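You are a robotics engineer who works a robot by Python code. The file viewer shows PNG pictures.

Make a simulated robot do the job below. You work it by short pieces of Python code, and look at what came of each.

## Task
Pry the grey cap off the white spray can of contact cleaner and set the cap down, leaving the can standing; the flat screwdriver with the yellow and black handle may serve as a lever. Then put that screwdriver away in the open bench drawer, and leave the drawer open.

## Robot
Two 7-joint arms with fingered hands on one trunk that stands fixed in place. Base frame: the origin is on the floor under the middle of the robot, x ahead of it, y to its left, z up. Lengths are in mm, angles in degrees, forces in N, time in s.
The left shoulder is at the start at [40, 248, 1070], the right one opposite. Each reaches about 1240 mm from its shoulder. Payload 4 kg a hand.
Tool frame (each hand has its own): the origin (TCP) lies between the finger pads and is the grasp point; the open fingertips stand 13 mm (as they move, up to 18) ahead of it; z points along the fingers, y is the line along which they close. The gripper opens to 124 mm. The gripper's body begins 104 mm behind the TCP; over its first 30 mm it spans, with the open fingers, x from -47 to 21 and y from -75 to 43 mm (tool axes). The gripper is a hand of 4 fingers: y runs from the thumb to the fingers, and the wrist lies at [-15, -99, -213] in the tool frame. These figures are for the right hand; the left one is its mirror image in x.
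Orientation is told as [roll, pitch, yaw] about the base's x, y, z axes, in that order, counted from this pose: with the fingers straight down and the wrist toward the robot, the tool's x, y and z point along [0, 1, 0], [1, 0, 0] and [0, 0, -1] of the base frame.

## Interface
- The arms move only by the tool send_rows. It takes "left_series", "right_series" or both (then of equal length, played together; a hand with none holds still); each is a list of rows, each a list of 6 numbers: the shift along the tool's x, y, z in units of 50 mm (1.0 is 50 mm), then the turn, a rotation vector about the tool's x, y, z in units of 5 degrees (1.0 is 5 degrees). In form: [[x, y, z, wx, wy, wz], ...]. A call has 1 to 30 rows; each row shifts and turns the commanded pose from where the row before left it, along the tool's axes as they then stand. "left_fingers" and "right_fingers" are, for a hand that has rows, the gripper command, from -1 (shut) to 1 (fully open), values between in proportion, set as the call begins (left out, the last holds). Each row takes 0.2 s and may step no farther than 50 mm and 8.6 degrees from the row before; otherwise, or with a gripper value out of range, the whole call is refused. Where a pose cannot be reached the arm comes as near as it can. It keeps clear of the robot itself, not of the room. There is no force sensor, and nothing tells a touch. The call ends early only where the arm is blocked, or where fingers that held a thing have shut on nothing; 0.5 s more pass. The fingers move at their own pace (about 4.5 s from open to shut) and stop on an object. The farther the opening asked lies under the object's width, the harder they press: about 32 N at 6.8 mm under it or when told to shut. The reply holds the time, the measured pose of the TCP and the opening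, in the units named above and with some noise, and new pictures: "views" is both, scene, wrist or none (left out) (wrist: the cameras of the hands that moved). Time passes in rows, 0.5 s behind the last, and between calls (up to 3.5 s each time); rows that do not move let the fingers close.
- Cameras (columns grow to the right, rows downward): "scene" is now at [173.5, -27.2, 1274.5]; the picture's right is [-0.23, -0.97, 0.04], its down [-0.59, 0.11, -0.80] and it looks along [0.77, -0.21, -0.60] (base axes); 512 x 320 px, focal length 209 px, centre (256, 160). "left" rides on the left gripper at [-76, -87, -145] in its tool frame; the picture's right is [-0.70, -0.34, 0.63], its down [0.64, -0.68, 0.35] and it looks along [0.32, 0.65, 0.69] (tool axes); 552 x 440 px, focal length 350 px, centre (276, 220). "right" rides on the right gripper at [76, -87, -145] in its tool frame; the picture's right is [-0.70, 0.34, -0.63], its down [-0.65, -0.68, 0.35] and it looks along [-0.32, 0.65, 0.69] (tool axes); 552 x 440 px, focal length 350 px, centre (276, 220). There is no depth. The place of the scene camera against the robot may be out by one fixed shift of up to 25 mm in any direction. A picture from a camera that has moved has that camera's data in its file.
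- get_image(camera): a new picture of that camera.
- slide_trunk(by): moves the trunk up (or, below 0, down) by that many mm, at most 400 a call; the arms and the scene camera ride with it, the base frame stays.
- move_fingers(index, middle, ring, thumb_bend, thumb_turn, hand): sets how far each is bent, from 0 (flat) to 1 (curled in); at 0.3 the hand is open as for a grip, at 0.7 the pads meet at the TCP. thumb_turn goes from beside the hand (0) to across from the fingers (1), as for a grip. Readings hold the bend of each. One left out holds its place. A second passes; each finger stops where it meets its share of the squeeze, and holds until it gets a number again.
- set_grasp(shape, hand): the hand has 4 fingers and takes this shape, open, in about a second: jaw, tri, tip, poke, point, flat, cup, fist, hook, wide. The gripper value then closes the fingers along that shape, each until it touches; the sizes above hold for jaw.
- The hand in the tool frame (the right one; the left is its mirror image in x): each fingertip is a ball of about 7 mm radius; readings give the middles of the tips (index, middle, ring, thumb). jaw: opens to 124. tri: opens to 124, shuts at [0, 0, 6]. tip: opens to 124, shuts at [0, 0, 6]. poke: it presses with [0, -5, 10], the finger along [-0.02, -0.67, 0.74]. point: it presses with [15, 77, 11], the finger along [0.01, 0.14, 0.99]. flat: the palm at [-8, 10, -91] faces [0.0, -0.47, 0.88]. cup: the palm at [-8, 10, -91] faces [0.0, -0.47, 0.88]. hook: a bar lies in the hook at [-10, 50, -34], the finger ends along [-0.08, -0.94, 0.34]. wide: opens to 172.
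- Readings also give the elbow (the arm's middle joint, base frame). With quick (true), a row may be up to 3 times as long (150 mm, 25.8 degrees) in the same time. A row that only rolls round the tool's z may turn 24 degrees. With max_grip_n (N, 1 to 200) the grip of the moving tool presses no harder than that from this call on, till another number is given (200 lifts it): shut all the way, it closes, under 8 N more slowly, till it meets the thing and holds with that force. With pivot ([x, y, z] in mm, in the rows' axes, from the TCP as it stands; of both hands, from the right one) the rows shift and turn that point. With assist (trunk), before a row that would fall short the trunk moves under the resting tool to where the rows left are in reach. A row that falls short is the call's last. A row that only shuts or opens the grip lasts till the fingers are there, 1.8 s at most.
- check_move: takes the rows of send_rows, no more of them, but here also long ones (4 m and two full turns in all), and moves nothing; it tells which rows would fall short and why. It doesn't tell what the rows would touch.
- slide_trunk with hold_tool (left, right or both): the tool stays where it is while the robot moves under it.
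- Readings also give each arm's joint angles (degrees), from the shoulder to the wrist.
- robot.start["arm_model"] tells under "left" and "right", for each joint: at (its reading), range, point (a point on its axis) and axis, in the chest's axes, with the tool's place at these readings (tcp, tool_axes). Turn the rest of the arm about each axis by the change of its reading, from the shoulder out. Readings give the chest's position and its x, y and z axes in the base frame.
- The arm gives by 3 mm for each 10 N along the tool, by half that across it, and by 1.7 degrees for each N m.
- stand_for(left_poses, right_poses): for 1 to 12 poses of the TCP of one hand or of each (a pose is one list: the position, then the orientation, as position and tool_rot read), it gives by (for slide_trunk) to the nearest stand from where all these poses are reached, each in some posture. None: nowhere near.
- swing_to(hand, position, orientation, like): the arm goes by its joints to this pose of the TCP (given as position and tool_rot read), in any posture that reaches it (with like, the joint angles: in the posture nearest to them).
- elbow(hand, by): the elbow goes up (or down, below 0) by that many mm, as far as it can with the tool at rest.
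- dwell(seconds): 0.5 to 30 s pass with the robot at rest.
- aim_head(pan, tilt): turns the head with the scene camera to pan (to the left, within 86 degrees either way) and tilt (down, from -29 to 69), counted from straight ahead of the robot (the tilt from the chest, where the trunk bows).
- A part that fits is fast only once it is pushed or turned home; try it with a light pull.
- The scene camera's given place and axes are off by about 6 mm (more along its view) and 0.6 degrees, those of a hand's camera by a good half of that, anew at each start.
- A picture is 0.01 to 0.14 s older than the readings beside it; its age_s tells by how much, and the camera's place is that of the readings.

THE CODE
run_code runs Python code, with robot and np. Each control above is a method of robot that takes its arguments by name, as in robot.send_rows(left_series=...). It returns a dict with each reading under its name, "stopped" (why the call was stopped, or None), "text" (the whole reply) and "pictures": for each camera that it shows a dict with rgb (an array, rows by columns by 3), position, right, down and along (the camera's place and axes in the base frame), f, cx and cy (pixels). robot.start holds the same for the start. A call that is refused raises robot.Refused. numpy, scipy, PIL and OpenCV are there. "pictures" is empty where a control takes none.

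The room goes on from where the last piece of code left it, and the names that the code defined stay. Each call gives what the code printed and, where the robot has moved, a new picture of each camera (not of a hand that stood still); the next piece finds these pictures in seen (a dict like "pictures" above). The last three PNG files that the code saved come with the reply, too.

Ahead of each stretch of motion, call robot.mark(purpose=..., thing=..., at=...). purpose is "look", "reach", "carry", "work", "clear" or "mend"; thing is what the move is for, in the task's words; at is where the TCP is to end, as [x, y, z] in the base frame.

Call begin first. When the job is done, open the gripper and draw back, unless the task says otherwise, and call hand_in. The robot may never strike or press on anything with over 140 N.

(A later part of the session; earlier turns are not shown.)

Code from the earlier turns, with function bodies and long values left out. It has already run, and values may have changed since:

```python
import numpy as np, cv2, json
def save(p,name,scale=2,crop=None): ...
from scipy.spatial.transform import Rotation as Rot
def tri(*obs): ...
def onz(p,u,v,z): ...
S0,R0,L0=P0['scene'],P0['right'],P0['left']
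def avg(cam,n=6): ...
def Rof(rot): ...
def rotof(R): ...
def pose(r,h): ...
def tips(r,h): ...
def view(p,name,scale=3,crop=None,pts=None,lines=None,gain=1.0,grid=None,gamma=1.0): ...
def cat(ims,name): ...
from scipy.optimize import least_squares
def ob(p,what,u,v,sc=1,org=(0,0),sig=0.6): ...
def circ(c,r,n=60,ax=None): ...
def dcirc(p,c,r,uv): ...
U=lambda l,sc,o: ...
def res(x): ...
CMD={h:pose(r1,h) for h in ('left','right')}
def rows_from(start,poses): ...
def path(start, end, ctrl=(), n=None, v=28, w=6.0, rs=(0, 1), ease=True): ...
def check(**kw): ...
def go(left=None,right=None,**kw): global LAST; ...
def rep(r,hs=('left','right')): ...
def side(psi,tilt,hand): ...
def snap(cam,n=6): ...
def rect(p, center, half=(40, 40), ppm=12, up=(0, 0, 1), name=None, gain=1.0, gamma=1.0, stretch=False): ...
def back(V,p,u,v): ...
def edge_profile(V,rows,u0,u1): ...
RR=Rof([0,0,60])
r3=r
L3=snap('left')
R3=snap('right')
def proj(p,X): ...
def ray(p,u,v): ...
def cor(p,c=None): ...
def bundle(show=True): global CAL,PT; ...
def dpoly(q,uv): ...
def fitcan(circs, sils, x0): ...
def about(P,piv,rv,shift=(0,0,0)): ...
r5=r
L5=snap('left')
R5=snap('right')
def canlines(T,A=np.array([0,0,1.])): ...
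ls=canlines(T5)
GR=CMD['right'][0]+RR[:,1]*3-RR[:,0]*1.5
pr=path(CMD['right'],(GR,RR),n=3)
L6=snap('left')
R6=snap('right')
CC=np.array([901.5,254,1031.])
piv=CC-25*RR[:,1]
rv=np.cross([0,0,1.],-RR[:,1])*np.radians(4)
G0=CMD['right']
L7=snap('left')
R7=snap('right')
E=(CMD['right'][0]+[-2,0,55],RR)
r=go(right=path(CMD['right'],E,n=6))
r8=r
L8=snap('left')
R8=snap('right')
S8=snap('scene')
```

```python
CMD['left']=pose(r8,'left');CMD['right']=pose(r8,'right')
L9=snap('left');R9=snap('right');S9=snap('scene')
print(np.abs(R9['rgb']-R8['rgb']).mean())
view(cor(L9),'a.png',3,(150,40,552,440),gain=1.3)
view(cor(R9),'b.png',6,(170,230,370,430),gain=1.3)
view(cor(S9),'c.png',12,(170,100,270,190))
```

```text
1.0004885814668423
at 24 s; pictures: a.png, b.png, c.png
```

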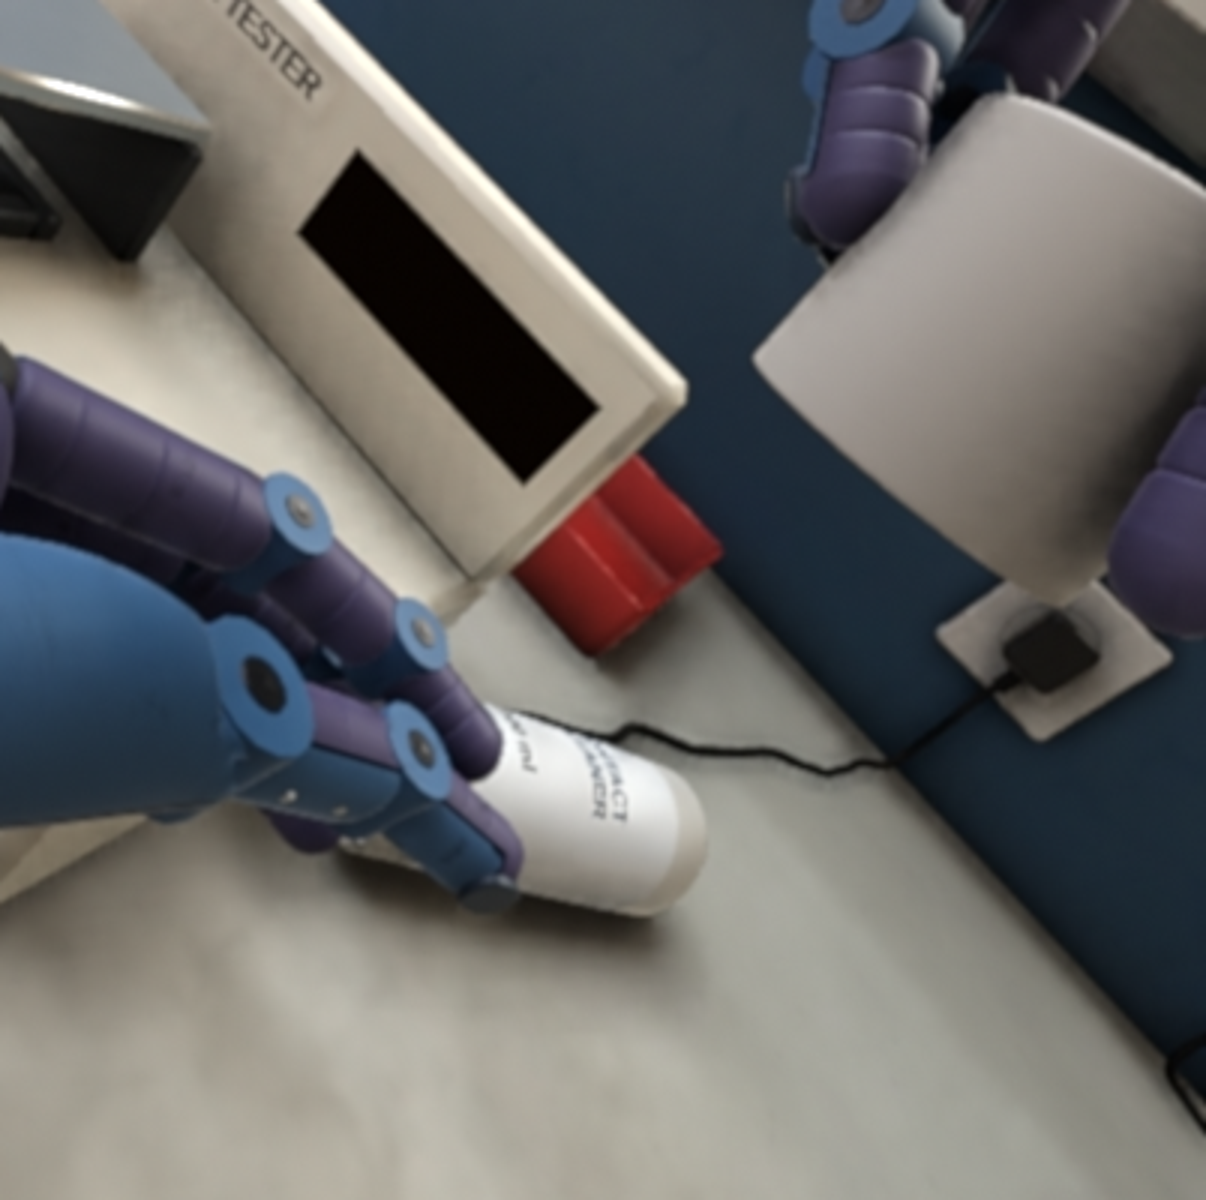

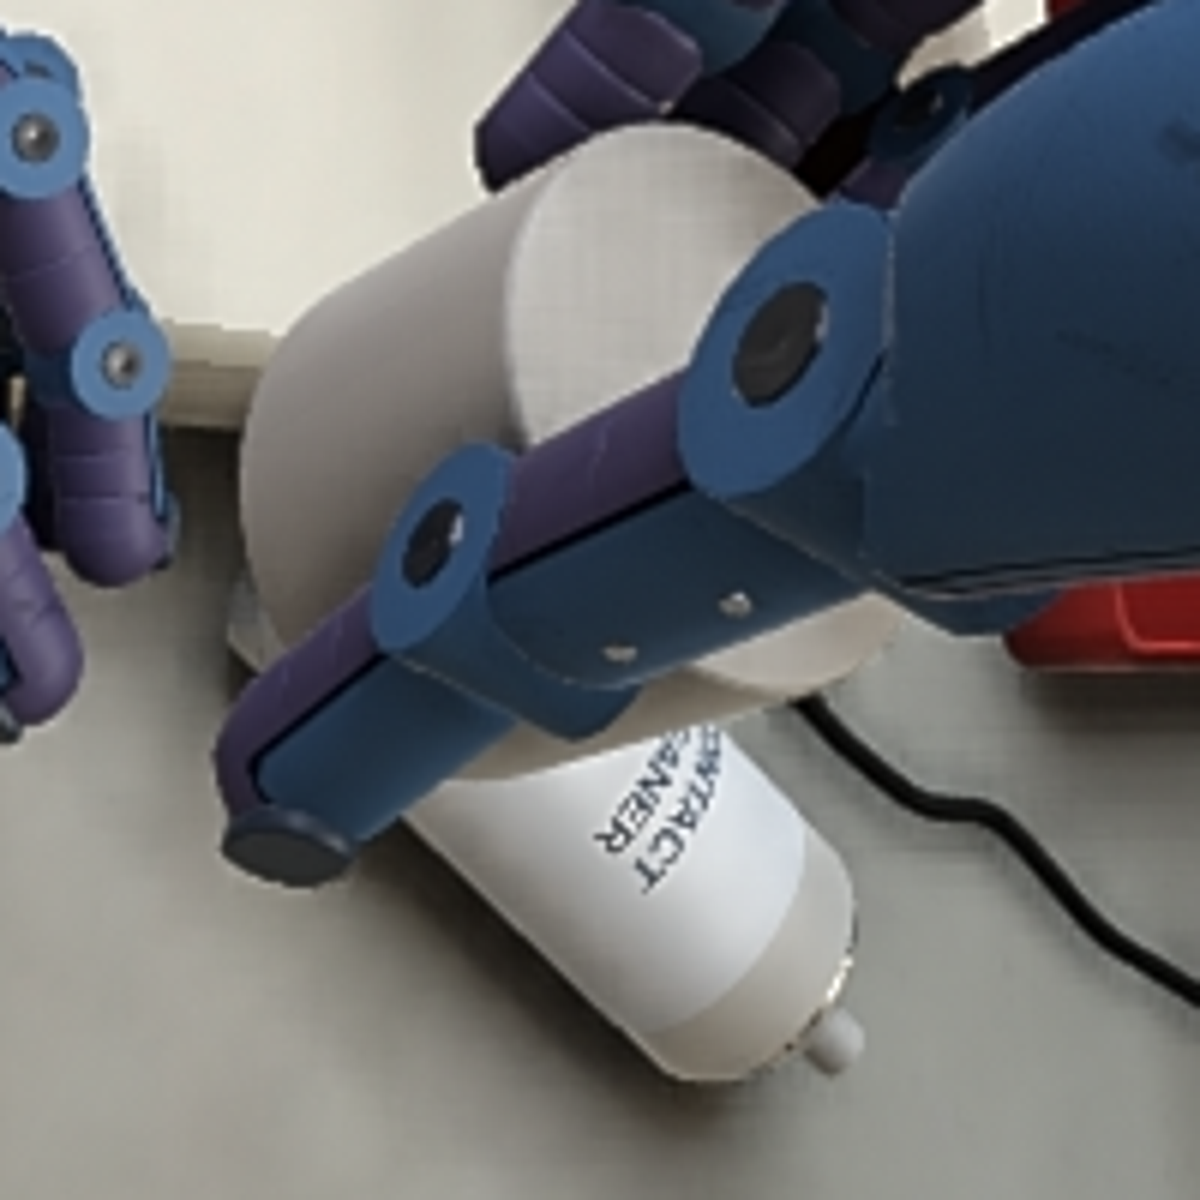

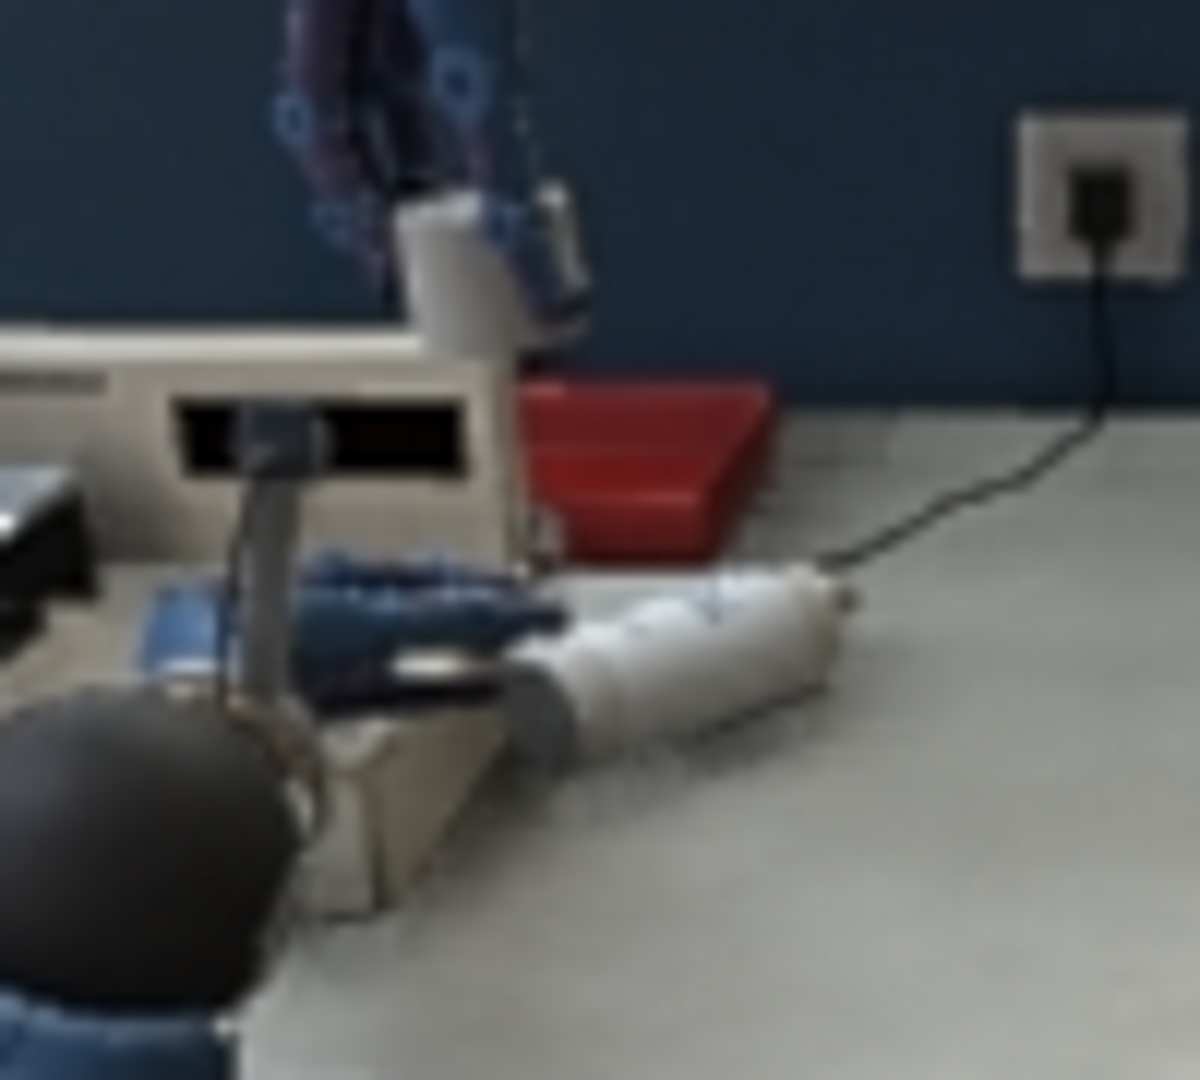

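```python
l,rr,sc=cor(L9),cor(R9),cor(S9);oL=(150,40);oR=(170,230);oS=(170,100)
Tc,Ac,xc=fitcan([(rr,0,U([(665,122),(760,155),(815,203),(540,185),(503,300),(522,430),(800,697),(880,655),(720,678)],6,oR)),
 (rr,1,U([(285,335),(250,410),(240,500),(275,640),(470,779)],6,oR)),
 (l,1,U([(757,365),(850,455),(950,537),(1030,595)],3,oL)),(l,0,U([(1030,98),(1110,135),(1190,182)],3,oL))],
 [(rr,U([(350,275),(470,207),(620,748),(750,713)],6,oR)),(l,U([(780,320),(890,200),(975,102)],3,oL))],np.array([900,254,1140,0,0,25,39,168.]))
pR,RRm=CMD['right'];capb_t=RRm.T@(Tc-Ac*xc[6]-pR);capa_t=RRm.T@Ac;print('cap bottom in tool',capb_t,capa_t)
print('nozzle',tri((rr,*U((843,1050),6,oR)),(sc,*U((853,598),12,oS))),onz(rr,*U((843,1050),6,oR),928))
print('base',onz(sc,*U((532,715),12,oS),928))
sil=[(rr,U([(405,820),(520,932),(660,1065),(235,655),(735,738),(800,820)],6,oR)),(l,U([(530,895),(630,913),(360,858),(530,716),(650,758)],3,oL)),(sc,U([(600,755),(700,722),(815,682),(540,638),(650,603),(750,570)],12,oS))]
def fitlying(sil,x0,r=25.4):
    def res(x):
        ax=np.array([np.cos(np.radians(x[2])),np.sin(np.radians(x[2])),0]);c=np.array([1050,x[0],x[1]]);out=[]
        for p,uv in sil:
            for w in uv:
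                o,d=ray(p,*w);n=np.cross(d,ax);n/=np.linalg.norm(n);out.append((abs(n@(o-c))-r)*p['f']/np.linalg.norm(o-c))
        return out
    f=least_squares(res,x0);print(f.x,f.fun);return f.x
xl=fitlying(sil,[240,928,-40.])
```

```text
[ 900.11  254.54 1138.28   -5.36    9.43   24.59   43.75  168.  ] rms 2.0572284212724825 tilt 6.187975997176051 base [909.06 238.79 971.26]
cap bottom in tool [-8.5  -1.91 24.72] [ 0.09  0.06 -0.99]
nozzle (array([1111.22,  181.76,  927.44]), [0.7, 0.7]) [1110.21  182.45  928.  ]
base [987.11 281.62 928.  ]
[227.84 930.27 -37.93] [-0.19  0.05  0.01 -0.47  1.59 -0.11  1.41  0.71  0.79  1.    0.44 -0.5   0.03  0.52 -0.04 -0.34 -0.53]
at 24 s; pictures: none, as the robot has not moved
```

```python
def fitcap(circs,sils,x0):
    def res(x):
        ax=np.array([x[3],x[4],100.]);ax/=np.linalg.norm(ax);out=[[(x[5]-25.2)/0.3]]
        for p,k,uv in circs:
            c=x[:3]-ax*[0,x[6]][k];out.append(dpoly(proj(p,circ(c,x[5]-(0.3 if k!=1 else 0),120,ax)),uv))
        for p,uv in sils:
            for w in uv:
                o,d=ray(p,*w);n=np.cross(d,ax);n/=np.linalg.norm(n);out.append([(abs(n@(o-x[:3]))-x[5])*p['f']/np.linalg.norm(o-x[:3])])
        return np.concatenate(out)
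    f=least_squares(res,x0);x=f.x;ax=np.array([x[3],x[4],100.]);ax/=np.linalg.norm(ax)
    print(x,'rms',np.sqrt(np.mean(f.fun**2)),'tilt',np.degrees(np.arccos(ax[2])),'bottom',x[:3]-ax*x[6])
    return x[:3],ax,x
cr=[(rr,0,U([(665,122),(760,155),(815,203),(540,185),(503,300),(522,430),(800,697),(880,655),(720,678)],6,oR)),(rr,1,U([(285,335),(250,410),(240,500),(275,640),(470,779)],6,oR))]
cl=[(l,1,U([(757,365),(850,455),(950,537),(1030,595)],3,oL)),(l,0,U([(1030,98),(1110,135),(1190,182)],3,oL))]
sr=[(rr,U([(350,275),(470,207),(620,748),(750,713)],6,oR))];sl=[(l,U([(780,320),(890,200),(975,102)],3,oL))]
x0=np.array([900,254,1140,0,0,25,39.])
a=fitcap(cr,sr,x0);Tc,Ac,xc=fitcap(cr+cl,sr+sl,x0)
ls=[circ(Tc,xc[5],ax=Ac),circ(Tc-Ac*xc[6],xc[5],ax=Ac)]
cat([view(l,None,4,(380,50,552,260),lines=ls,gain=1.2),view(rr,None,5,(190,230,340,380),lines=ls,gain=1.2)],'a.png')
```

```text
[ 902.75  254.99 1135.05    3.32   10.07   25.2    39.02] rms 0.40826656012740997 tilt 6.052025957741756 bottom [ 901.46  251.09 1096.25]
[ 900.23  254.59 1138.51   -4.86    9.7    24.66   44.15] rms 1.9456091186427416 tilt 6.193090638700073 bottom [ 902.37  250.33 1094.61]
at 24 s; pictures: a.png
```

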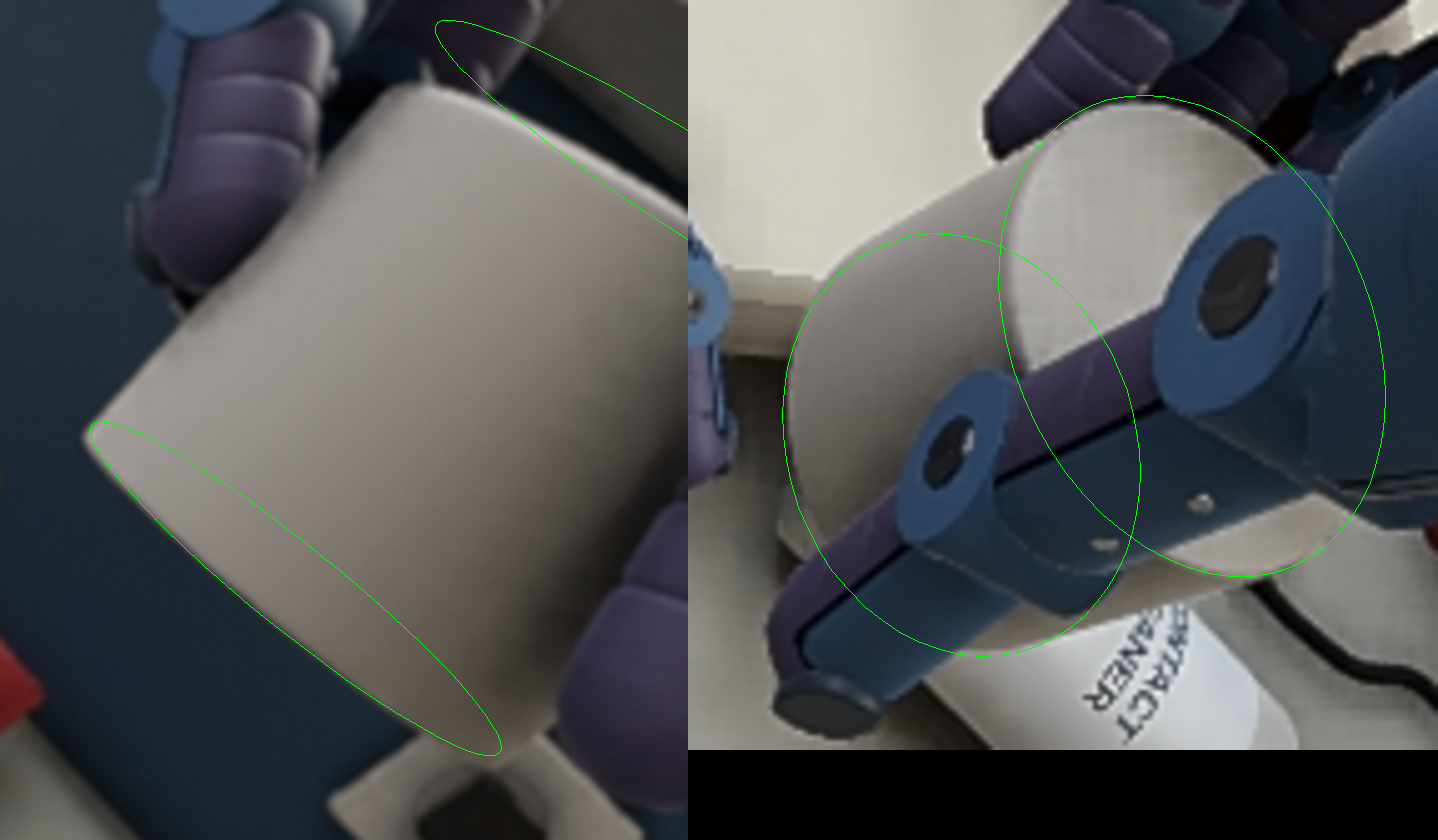

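```python
Tc,Ac,xc=a
capb_t=RRm.T@(Tc-Ac*xc[6]-pR);capa_t=RRm.T@Ac;print(capb_t,capa_t)
Rcap=Rot.from_rotvec(np.cross(RRm@capa_t,[0,0,1.])).as_matrix()@RRm
CAPXY=np.array([880,100.])
Pcap=np.r_[CAPXY,901.5]-Rcap@capb_t
robot.mark(purpose='carry',thing='grey cap',at=[float(x) for x in Pcap])
pr=path(CMD['right'],(Pcap+[0,0,12],Rcap),ctrl=[(878,100,1130),(876,104,1040)],v=22)
print(len(pr),check(right=pr))
r=go(right=pr);r10=r;rep(r,['left'])
L10=snap('left');R10=snap('right');S10=snap('scene')
p,R=pose(r,'right');cb=p+R@capb_t;ca=R@capa_t;ls=[circ(cb,25.2,ax=ca),circ(cb+39*ca,25,ax=ca)]
view(cor(R10),'b.png',2.5,gain=1.3,lines=ls)
view(cor(S10),'c.png',10,(170,110,310,200),lines=ls)
```

```text
[-7.33 -1.82 23.25] [ 0.02  0.11 -0.99]
14 every row is in reach
right fingertips at the last pose, as now bent (base frame): [[878.0, 130.0, 935.0], [897.0, 127.0, 934.0], [909.0, 115.0, 938.0], [856.0, 74.0, 925.0]]
right t 26.9 pos [871.8 103.1 937.2] rot [1.1, -6.3, 59.8] err [-1.87  0.33  0.25] [-0.03 -0.01 -0.23] w 65.2 stopped None
   bend [0.58, 0.53, 0.56, 0.5, 1.0] tips [[8.2, 26.3, 5.0], [-10.1, 33.2, 6.2], [-25.6, 28.4, 1.5], [-0.9, -33.8, 7.6]] 
   q [101.3, 20.9, -85.6, 79.1, 93.6, -52.4, -1.9] elbow [537.1, -398.8, 1096.0] chest [8.1, 1.0, 1072.5]
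left t 26.9 pos [ 902.   263.2 1001.3] rot [-80.4, 3.8, 59.9] err [-0.1  0.   0. ] [0. 0. 0.] w 0.0 stopped None
   bend [0.71, 0.71, 0.71, 0.71, 1.0] tips [[-7.6, 2.9, 5.0], [8.9, 3.1, 5.0], [24.9, 3.9, 0.4], [-1.0, -6.7, 7.0]] 
   q [43.6, 18.2, -10.1, 111.6, -1.1, -66.2, 108.8] elbow [355.4, 402.6, 685.4] chest [8.1, 1.0, 1072.5]
at 27 s; pictures: scene, right, left, b.png, c.png
```

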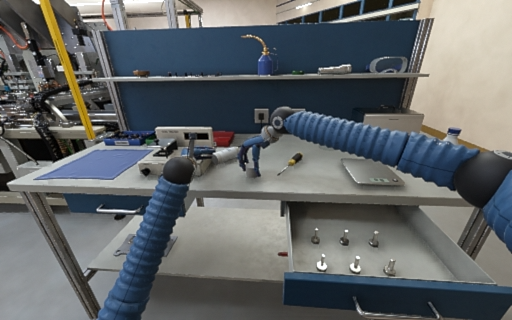

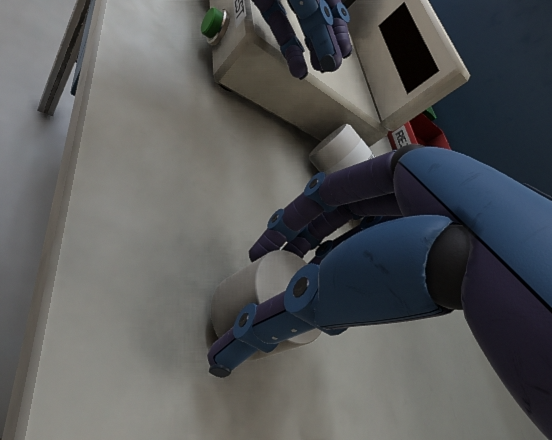

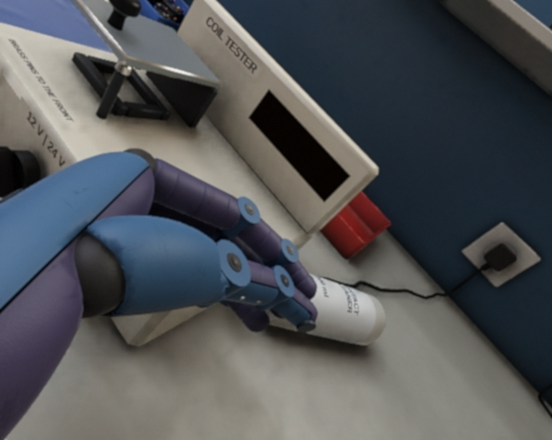

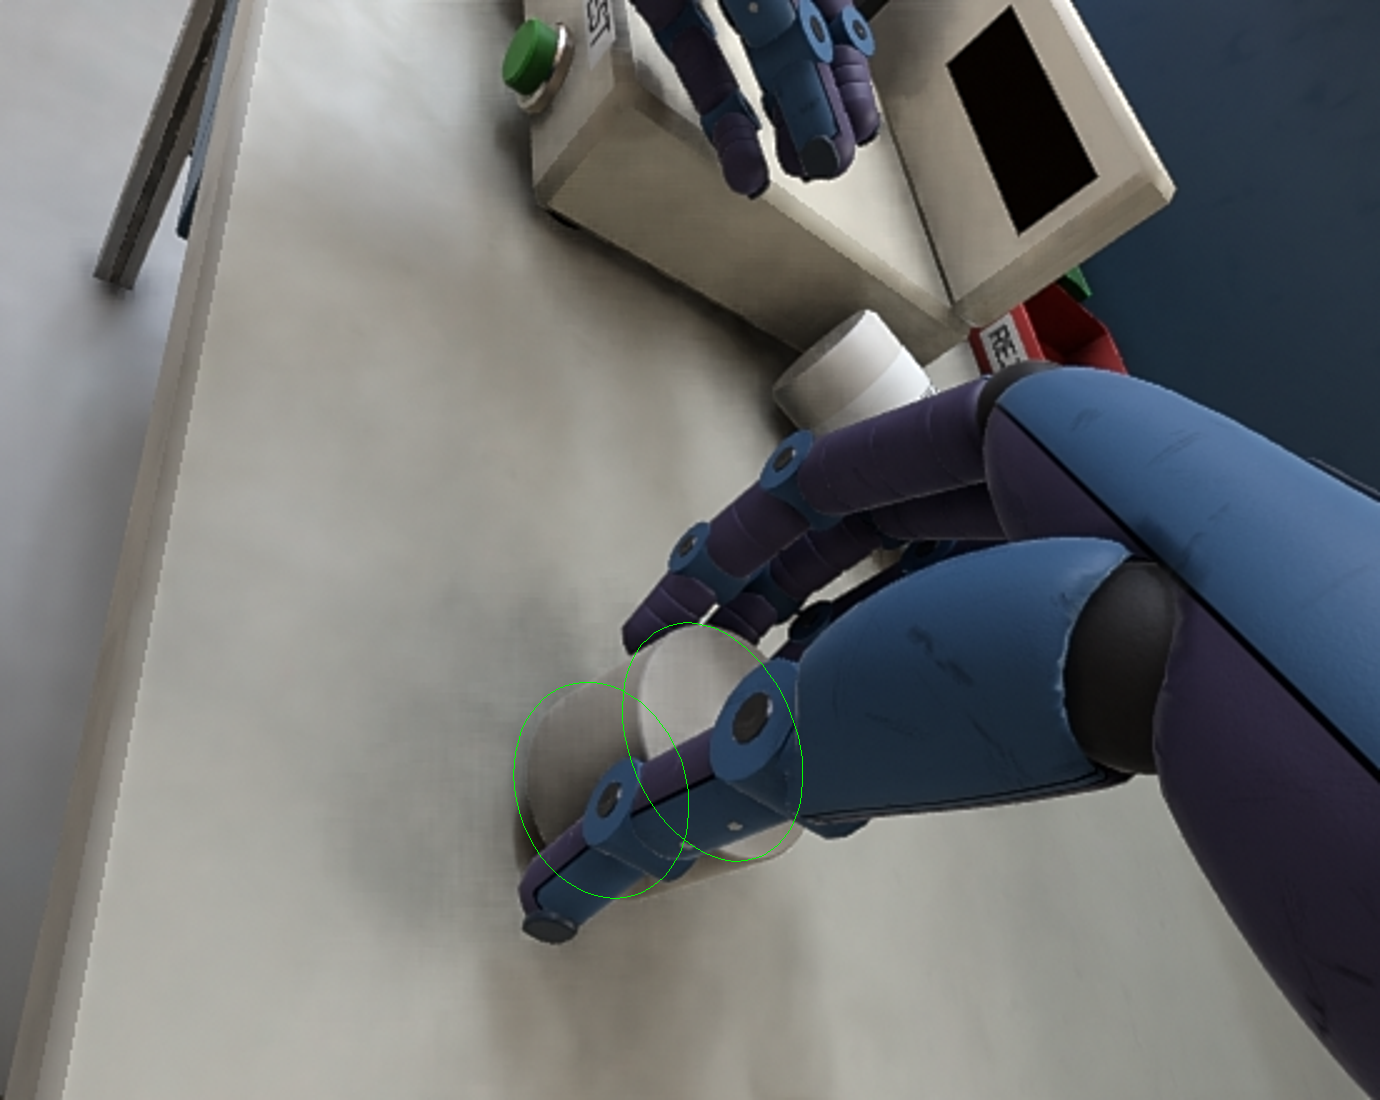

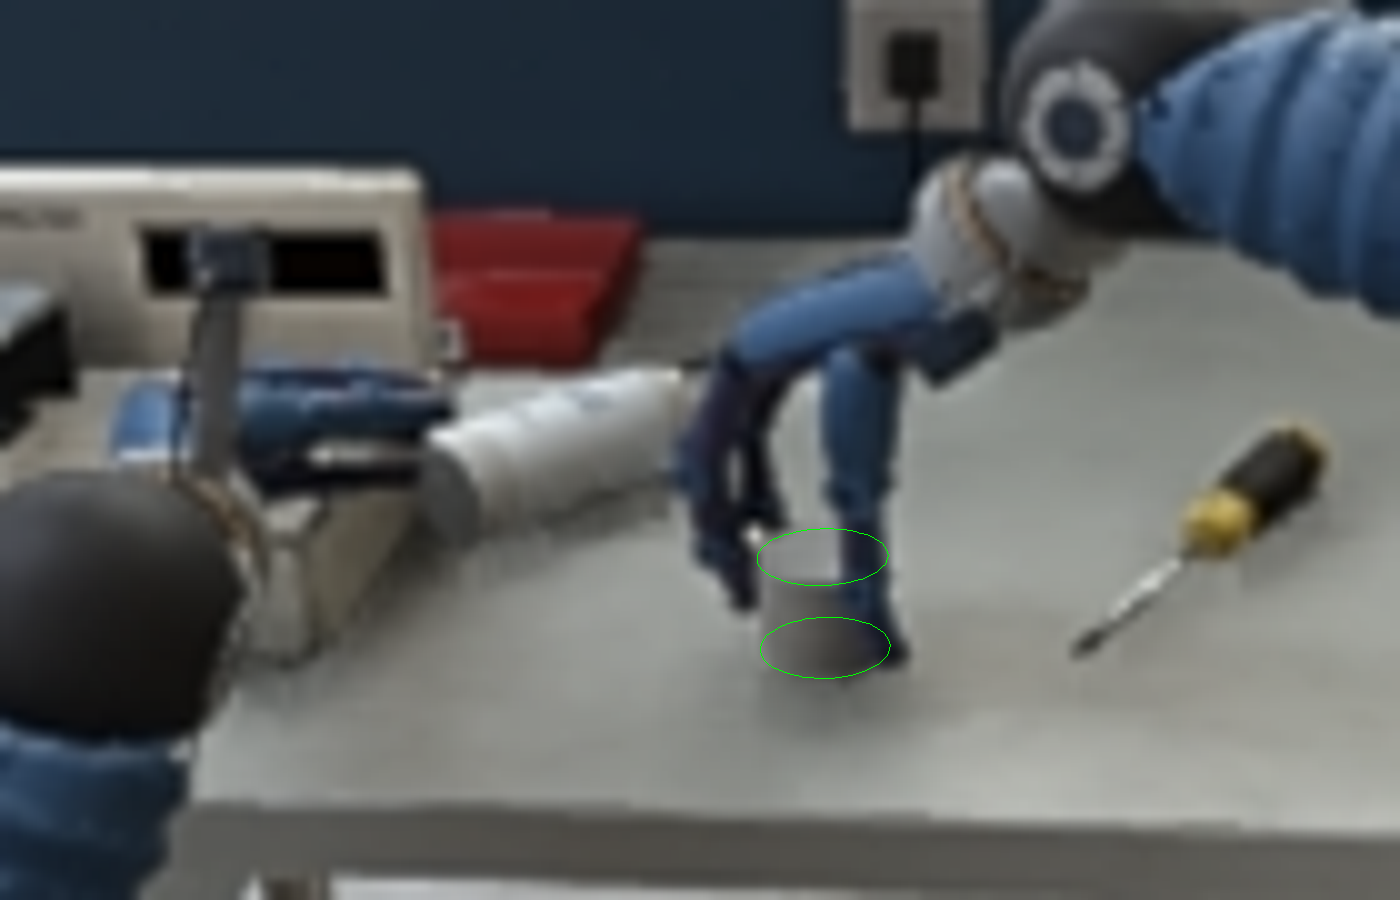

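```python
ob(R10,'d1',1012,4,2.5);ob(R10,'d2',946,63,2.5);ob(R10,'d3',1098,177,2.5);ob(R10,'d4',1018,237,2.5);ob(R10,'green',517,54,2.5,sig=1.5)
ob(L9,'d1',358,148,3,(150,40));ob(L9,'d2',297,234,3,(150,40));ob(L9,'d3',602,408,3,(150,40));ob(L9,'d4',523,485,3,(150,40))
ob(S10,'tip',1072,657,10,(170,110));ob(S10,'d1',140,230,10,(170,110));ob(S10,'d3',383,232,10,(170,110));ob(S10,'d4',388,295,10,(170,110))
f=bundle()
rr,sc=cor(R10),cor(S10)
for z in (898,902,906):
    print(z,[onz(rr,u/2.5,v/2.5,z)[:2] for u,v in [(266,0),(165,550),(62,1100)]],[onz(sc,*U(w,10,(170,110)),z)[:2] for w in [(250,805),(700,815),(1300,832)]],onz(cor(R0),0,455/2.5,z)[:2])
```

```text
[[-13.79   7.7   -4.8 ]
 [  0.67   2.24  -4.03]
 [ -0.12  -0.17   0.23]
 [  0.22  -2.12  -5.51]
 [ -0.11  -0.16  -0.05]
 [  3.05  -2.25  -4.7 ]
 [ -0.14  -0.19   0.18]] [-0.78 -0.47 -0.88  1.46 -0.99 -0.59] [0.53 0.51 0.79 1.34 0.74 1.15]
rms 0.6741660882643842 max 2.448169814440557
bcap [ 915.87 -598.91 1090.19] [7.58 8.55 3.91]
cantop [ 900.03  252.59 1070.98] [1.15 0.64 0.86]
d1 [1043.56  425.37 1032.93] [1.56 1.1  0.91]
d2 [1044.1   426.28  999.17] [1.55 1.14 0.97]
d3 [1042.48  311.45 1032.73] [1.42 0.74 0.83]
d4 [1043.59  311.86  998.82] [1.3  0.71 0.87]
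green [855.84 348.61 924.94] [1.4  1.31 1.59]
hf [986.72 -53.83 913.29] [7.61 1.62 7.92]
knob [ 922.98  489.65 1034.61] [1.27 1.34 1.31]
p1 [ 689.31 -121.31  784.42] [2.78 1.37 4.05]
p2 [ 689.31 -210.68  783.67] [2.65 1.61 4.05]
p3 [ 688.53 -301.07  784.23] [2.72 2.11 4.22]
red [1371.3   259.51  939.76] [16.62  2.9   9.72]
s1 [1445.08  141.21 1064.23] [12.39  1.76  2.16]
s2 [1445.1    56.06 1064.96] [12.29  2.39  2.56]
s3 [1439.59   57.98  980.25] [12.05  2.48  3.09]
s4 [1433.98  142.25  980.99] [12.57  1.79  3.03]
sock [1469.2  -166.24  972.45] [20.79  2.55  7.46]
sock2 [1436.   -163.24 1066.37] [21.71  2.41  6.06]
tc [872.65 303.84 962.55] [1.52 0.75 1.4 ]
tip [893.68   1.83 904.38] [3.04 1.17 3.  ]
zero [ 851.72 -347.14  921.12] [3.54 2.94 4.42]
898 [array([783.17, 338.92]), array([782.54, 146.11]), array([782.77,  51.12])] [array([777.66, 295.87]), array([780.79, 134.41]), array([782.37, -73.23])] [783.72   4.18]
902 [array([782.48, 332.52]), array([781.86, 143.98]), array([782.09,  51.1 ])] [array([771.5 , 293.06]), array([774.59, 133.23]), array([776.15, -72.31])] [782.15   3.13]
906 [array([781.78, 326.12]), array([781.18, 141.85]), array([781.4 ,  51.07])] [array([765.33, 290.25]), array([768.39, 132.06]), array([769.94, -71.38])] [780.59   2.08]
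at 27 s; pictures: none, as the robot has not moved
```

```python
E=(CMD['right'][0]+[0,0,-12.5],Rcap)
robot.mark(purpose='carry',thing='grey cap',at=[float(x) for x in E[0]])
r=go(right=path(CMD['right'],E,n=4))
robot.mark(purpose='clear',thing='grey cap',at=[float(x) for x in E[0]+[0,0,60]])
r=go(right=[CMD['right']]*5,right_fingers=0.4);r11=r
R11=snap('right');S11=snap('scene')
view(cor(R11),'b.png',2.5,gain=1.3)
view(cor(S11),'c.png',10,(170,110,310,200))
```

```text
right t 28.1 pos [871.6 101.7 924.5] rot [1.1, -6.3, 59.9] err [-2.07 -1.07  0.05] [-0.03 -0.01 -0.13] w 65.2 stopped None
   bend [0.58, 0.53, 0.56, 0.5, 1.0] tips [[8.2, 26.3, 5.0], [-10.1, 33.2, 6.2], [-25.6, 28.4, 1.5], [-0.9, -33.8, 7.6]] 
   q [100.8, 21.1, -86.4, 79.3, 93.5, -51.3, -2.0] elbow [537.2, -402.6, 1090.9] chest [7.4, 1.6, 1072.3]
right t 30.6 pos [872.4 102.6 923.7] rot [1.0, -6.2, 59.8] err [-1.27 -0.17 -0.75] [-0.16 -0.05 -0.24] w 86.6 stopped None
   bend [0.42, 0.42, 0.42, 0.43, 0.99] tips [[8.7, 49.8, 3.9], [-9.2, 49.7, 4.6], [-25.1, 50.7, 0.5], [-0.2, -51.9, 3.4]] 
   q [100.8, 21.1, -86.5, 79.3, 93.5, -51.3, -2.0] elbow [537.2, -402.6, 1090.9] chest [7.8, 1.7, 1072.2]
at 31 s; pictures: scene, right, b.png, c.png
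```

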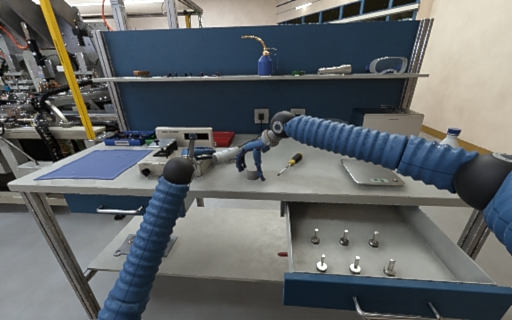

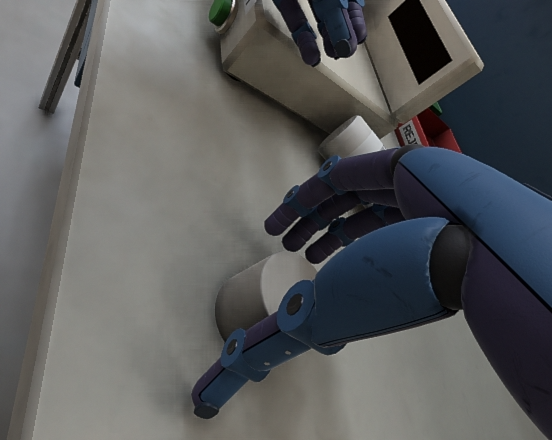

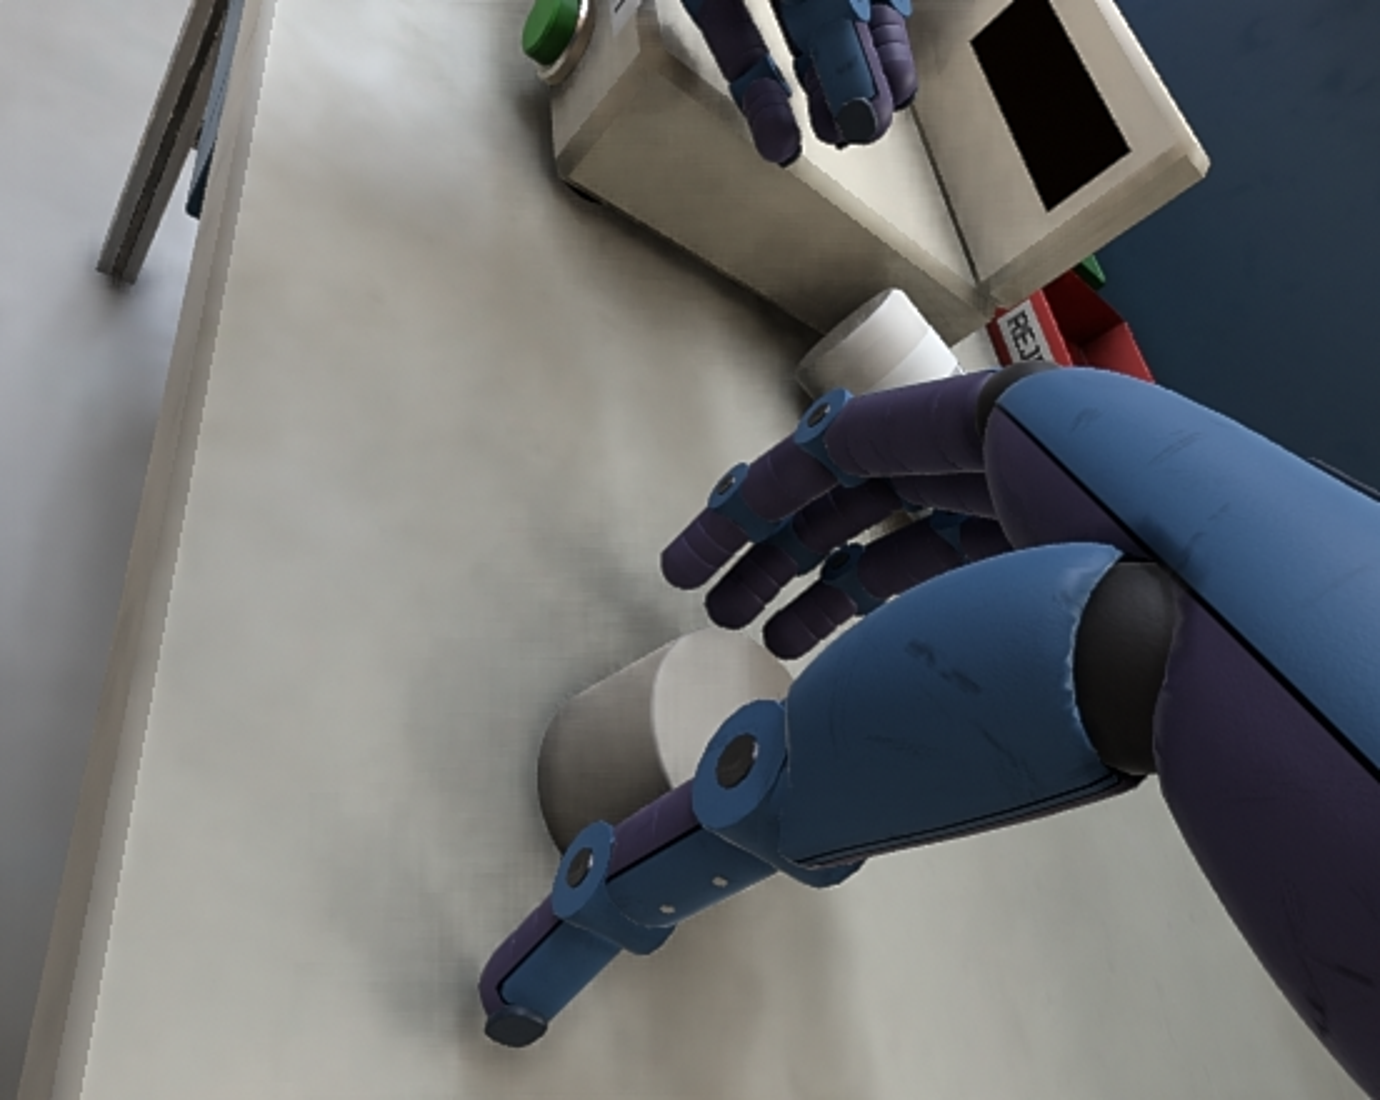

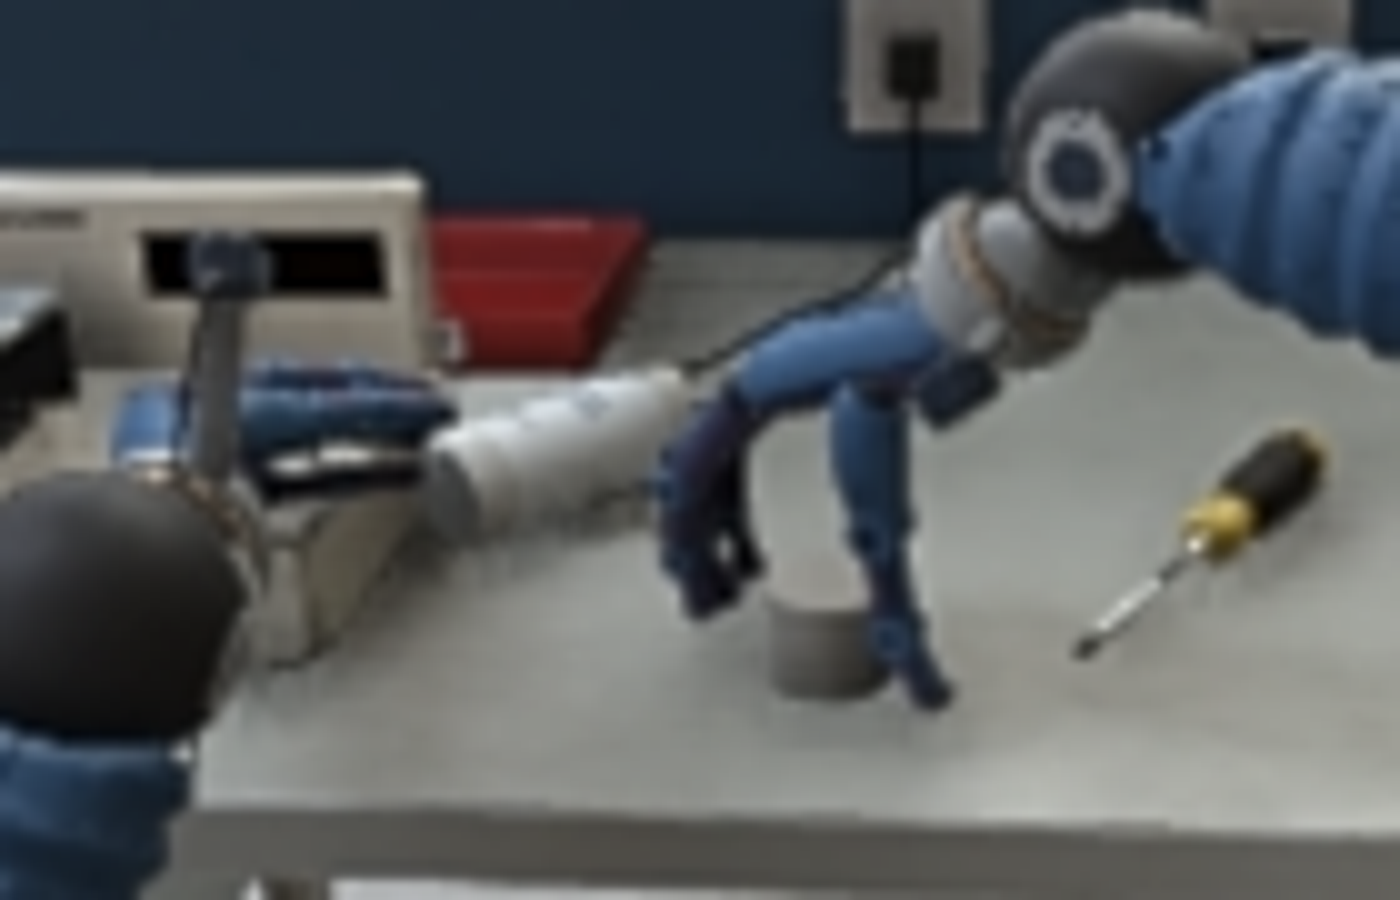

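```python
def ony(p,u,v,y):
    o,d=ray(p,u,v);return o+d*(y-o[1])/d[1]
p3,R3m=pose(r3,'left')
for n,a,b in [('PIP',(547,415),(476,535)),('DIP',(638,476),(539,601)),('MCP',(365,400),(290,487)),('T1',(638,882),(183,812)),('T2',(820,1008),(263,955))]:
    X,e=tri((cor(L3),*U(a,2.5,(0,0))),(cor(R3),*U(b,2.5,(0,0))));print(n,R3m.T@(X-p3),e)
p5,R5m=pose(r5,'left')
for n,a,b in [('PIP',(478,376),(461,406)),('DIP',(557,453),(501,490)),('T1',(498,597),(305,535)),('T2',(619,675),(381,649))]:
    X,e=tri((cor(L5),*U(a,2,(0,0))),(cor(R5),*U(b,2,(0,0))));print(n,R5m.T@(X-p5),e)
rr=cor(R10)
print('corner top back',tri((rr,1175/2.5,192/2.5),(cor(L9),*U((688,392),3,(150,40)))))
print('corner bottom front',tri((rr,548/2.5,208/2.5),(cor(R3),286/2.5,717/2.5)))
print('junction',tri((rr,951/2.5,305/2.5),(cor(L9),*U((470,578),3,(150,40)))))
print([ony(rr,u/2.5,v/2.5,299) for u,v in [(1170,203),(980,325),(925,365),(790,345)]])
sil2=[(cor(p),uv) for p,uv in [(R9,sil[0][1]),(L9,sil[1][1]),(S9,sil[2][1]),(R10,U([(880,318),(925,375),(778,402),(800,428)],2.5,(0,0)))]]
xl=fitlying(sil2,[240,928,-40.],r=25.2)
print('base',tri((rr,822/2.5,352/2.5),(cor(S10),*U((447,492),10,(170,110)))))
print('nozzle',onz(cor(R9),*U((843,1050),6,(170,230)),926))
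```

```text
PIP [-20.53  63.17 -49.19] [0.6, 0.6]
DIP [-18.74  64.01 -18.12] [0.7, 0.7]
MCP [-20.17  31.55 -96.65] [1.1, 1.1]
T1 [-16.8  -44.08 -63.56] [1.1, 1.1]
T2 [-12.71 -58.41 -26.62] [1.1, 1.1]
PIP [-18.33  46.63 -42.38] [0.9, 0.9]
DIP [-14.19  37.41 -10.41] [1.7, 1.7]
T1 [-12.57 -22.64 -57.91] [1.0, 1.0]
T2 [ -7.93 -31.01 -18.84] [1.3, 1.3]
corner top back (array([1061.75,  299.22, 1049.79]), [0.2, 0.2])
corner bottom front (array([876.31, 301.46, 908.23]), [0.3, 0.3])
junction (array([1043.49,  302.6 ,  963.74]), [0.1, 0.1])
[array([1065.37,  299.  , 1046.64]), array([1061.44,  299.  ,  965.66]), array([1062.92,  299.  ,  935.45]), array([998.66, 299.  , 909.45])]
[227.99 929.72 -37.51] [-0.32 -0.08 -0.14 -0.65  2.11  0.42  1.99  1.53  1.03  1.24  0.45 -0.58 -0.04  0.47  0.14 -0.17 -0.38  0.32  0.08  0.16  0.27]
base (array([995.4 , 281.08, 925.29]), [0.8, 0.8])
nozzle [1113.28  182.47  926.  ]
at 31 s; pictures: none, as the robot has not moved
```

```python
az=-38.5;axl=np.array([np.cos(np.radians(az)),np.sin(np.radians(az)),0])
Bl=np.array([993,278,926.])
RL2=Rof([0,0,az+90]);G2=Bl+98*axl;G2[2]=919
H2=G2+[0,0,70]
pl=path(CMD['left'],(H2,RL2),ctrl=[(940,235,1060),(1055,205,1090)],n=18,rs=(0.05,0.9))
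HS=np.array([1040,-84,990.])
pr=path(CMD['right'],(HS,RR),ctrl=[(873,102,1010),(900,70,1030)],n=13)
RL3=side(0,0,'left')
print(H2,check(left=pl+[(G2,RL2),(G2+[0,0,80],RL2),(np.array([880,240,1020.]),RL3),(np.array([880,240,997.]),RL3)]))
print(check(right=pr))
# clearance of the left hand to the tester along the path
hp=np.array([[x,y,z] for x in(-21,37) for y,z in[(58,10),(68,-18),(72,-48),(45,-96)]]+[[47,43,-104],[47,-40,-130],[10,-62,10],[-10,-62,10],[15,-60,-60]])
def boxd(X,lo,hi):return np.linalg.norm(np.maximum(0,np.maximum(np.array(lo)-X,X-np.array(hi))),axis=1).min()
def clr(P):
    X=P[0]+hp@P[1].T;return round(min(boxd(X,(868,299,900),(1066,560,963)),boxd(X,(1041,299,900),(1066,560,1051))),0)
print([clr(P) for P in pl+[(G2,RL2)]])
```

```text
[1069.7   216.99  989.  ] every row is in reach
left fingertips at the last pose, as now bent (base frame): [[885.0, 242.0, 1005.0], [885.0, 242.0, 988.0], [880.0, 243.0, 972.0], [887.0, 232.0, 997.0]]
every row is in reach
right fingertips at the last pose, as now bent (base frame): [[1057.0, -36.0, 986.0], [1072.0, -45.0, 985.0], [1086.0, -52.0, 990.0], [1013.0, -129.0, 986.0]]
[np.float64(2.0), np.float64(8.0), np.float64(16.0), np.float64(24.0), np.float64(33.0), np.float64(41.0), np.float64(40.0), np.float64(36.0), np.float64(37.0), np.float64(26.0), np.float64(12.0), np.float64(4.0), np.float64(6.0), np.float64(7.0), np.float64(12.0), np.float64(16.0), np.float64(17.0), np.float64(17.0), np.float64(17.0)]
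at 31 s; pictures: scene
```

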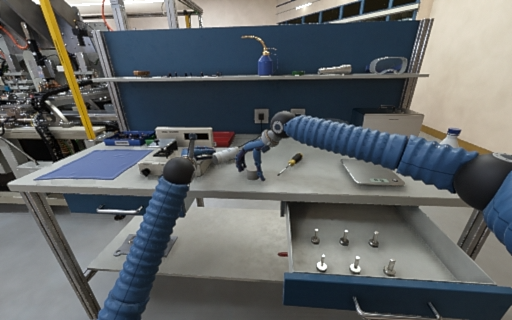

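```python
H2=G2+[0,-8,70]
pl=path(CMD['left'],(H2,RL2),ctrl=[(925,215,1060),(1055,175,1090)],n=18,rs=(0.05,0.9))
print([float(clr(P)) for P in pl]);t=check(left=pl);print(t)
assert t.startswith('every')
robot.mark(purpose='mend',thing='white spray can of contact cleaner',at=[float(x) for x in G2])
r=go(left=pl,right=pr,left_fingers=0.3,right_fingers=0.0);r12=r
L12=snap('left');R12=snap('right');S12=snap('scene')
ls=[circ(Bl,25.5,ax=axl),circ(Bl+129*axl,25.5,ax=axl)]
view(cor(L12),'a.png',2.5,gain=1.3,lines=ls)
view(cor(R12),'b.png',2.5,gain=1.3,lines=ls)
view(cor(S12),'c.png',3,lines=ls)
```

```text
[2.0, 8.0, 16.0, 26.0, 36.0, 46.0, 55.0, 52.0, 51.0, 37.0, 27.0, 24.0, 24.0, 23.0, 23.0, 22.0, 22.0, 22.0]
every row is in reach
left fingertips at the last pose, as now bent (base frame): [[1078.0, 205.0, 984.0], [1064.0, 216.0, 984.0], [1052.0, 226.0, 989.0], [1065.0, 202.0, 982.0]]
left t 35.3 pos [1068.9  207.9  990. ] rot [0.2, -0.4, 51.5] err [-0.8  -1.09  1.  ] [ 0.44 -0.09  0.  ] w 81.3 stopped None
   bend [0.44, 0.44, 0.44, 0.44, 0.99] tips [[-7.4, 47.1, 5.4], [8.6, 47.9, 4.5], [25.6, 47.0, -0.5], [-0.1, -48.4, 4.3]] 
   q [91.2, 5.4, -37.6, 40.6, 6.5, -99.2, 61.6] elbow [559.4, 276.6, 1036.4] chest [9.4, -0.6, 1074.1]
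right t 35.3 pos [1039.6  -84.5  989.7] rot [0.1, 0.1, 59.7] err [-0.4 -0.5 -0.3] [-0.04  0.14 -0.3 ] w 61.6 stopped None
   bend [0.5, 0.5, 0.5, 0.5, 1.0] tips [[8.6, 37.7, 3.8], [-8.6, 38.4, 5.2], [-25.2, 38.9, 0.3], [0.0, -38.7, 5.7]] 
   q [102.9, 14.2, -78.3, 39.2, 104.2, -71.1, -36.6] elbow [552.4, -339.9, 1120.8] chest [9.4, -0.6, 1074.1]
at 35 s; pictures: scene, right, left, a.png, b.png, c.png
```

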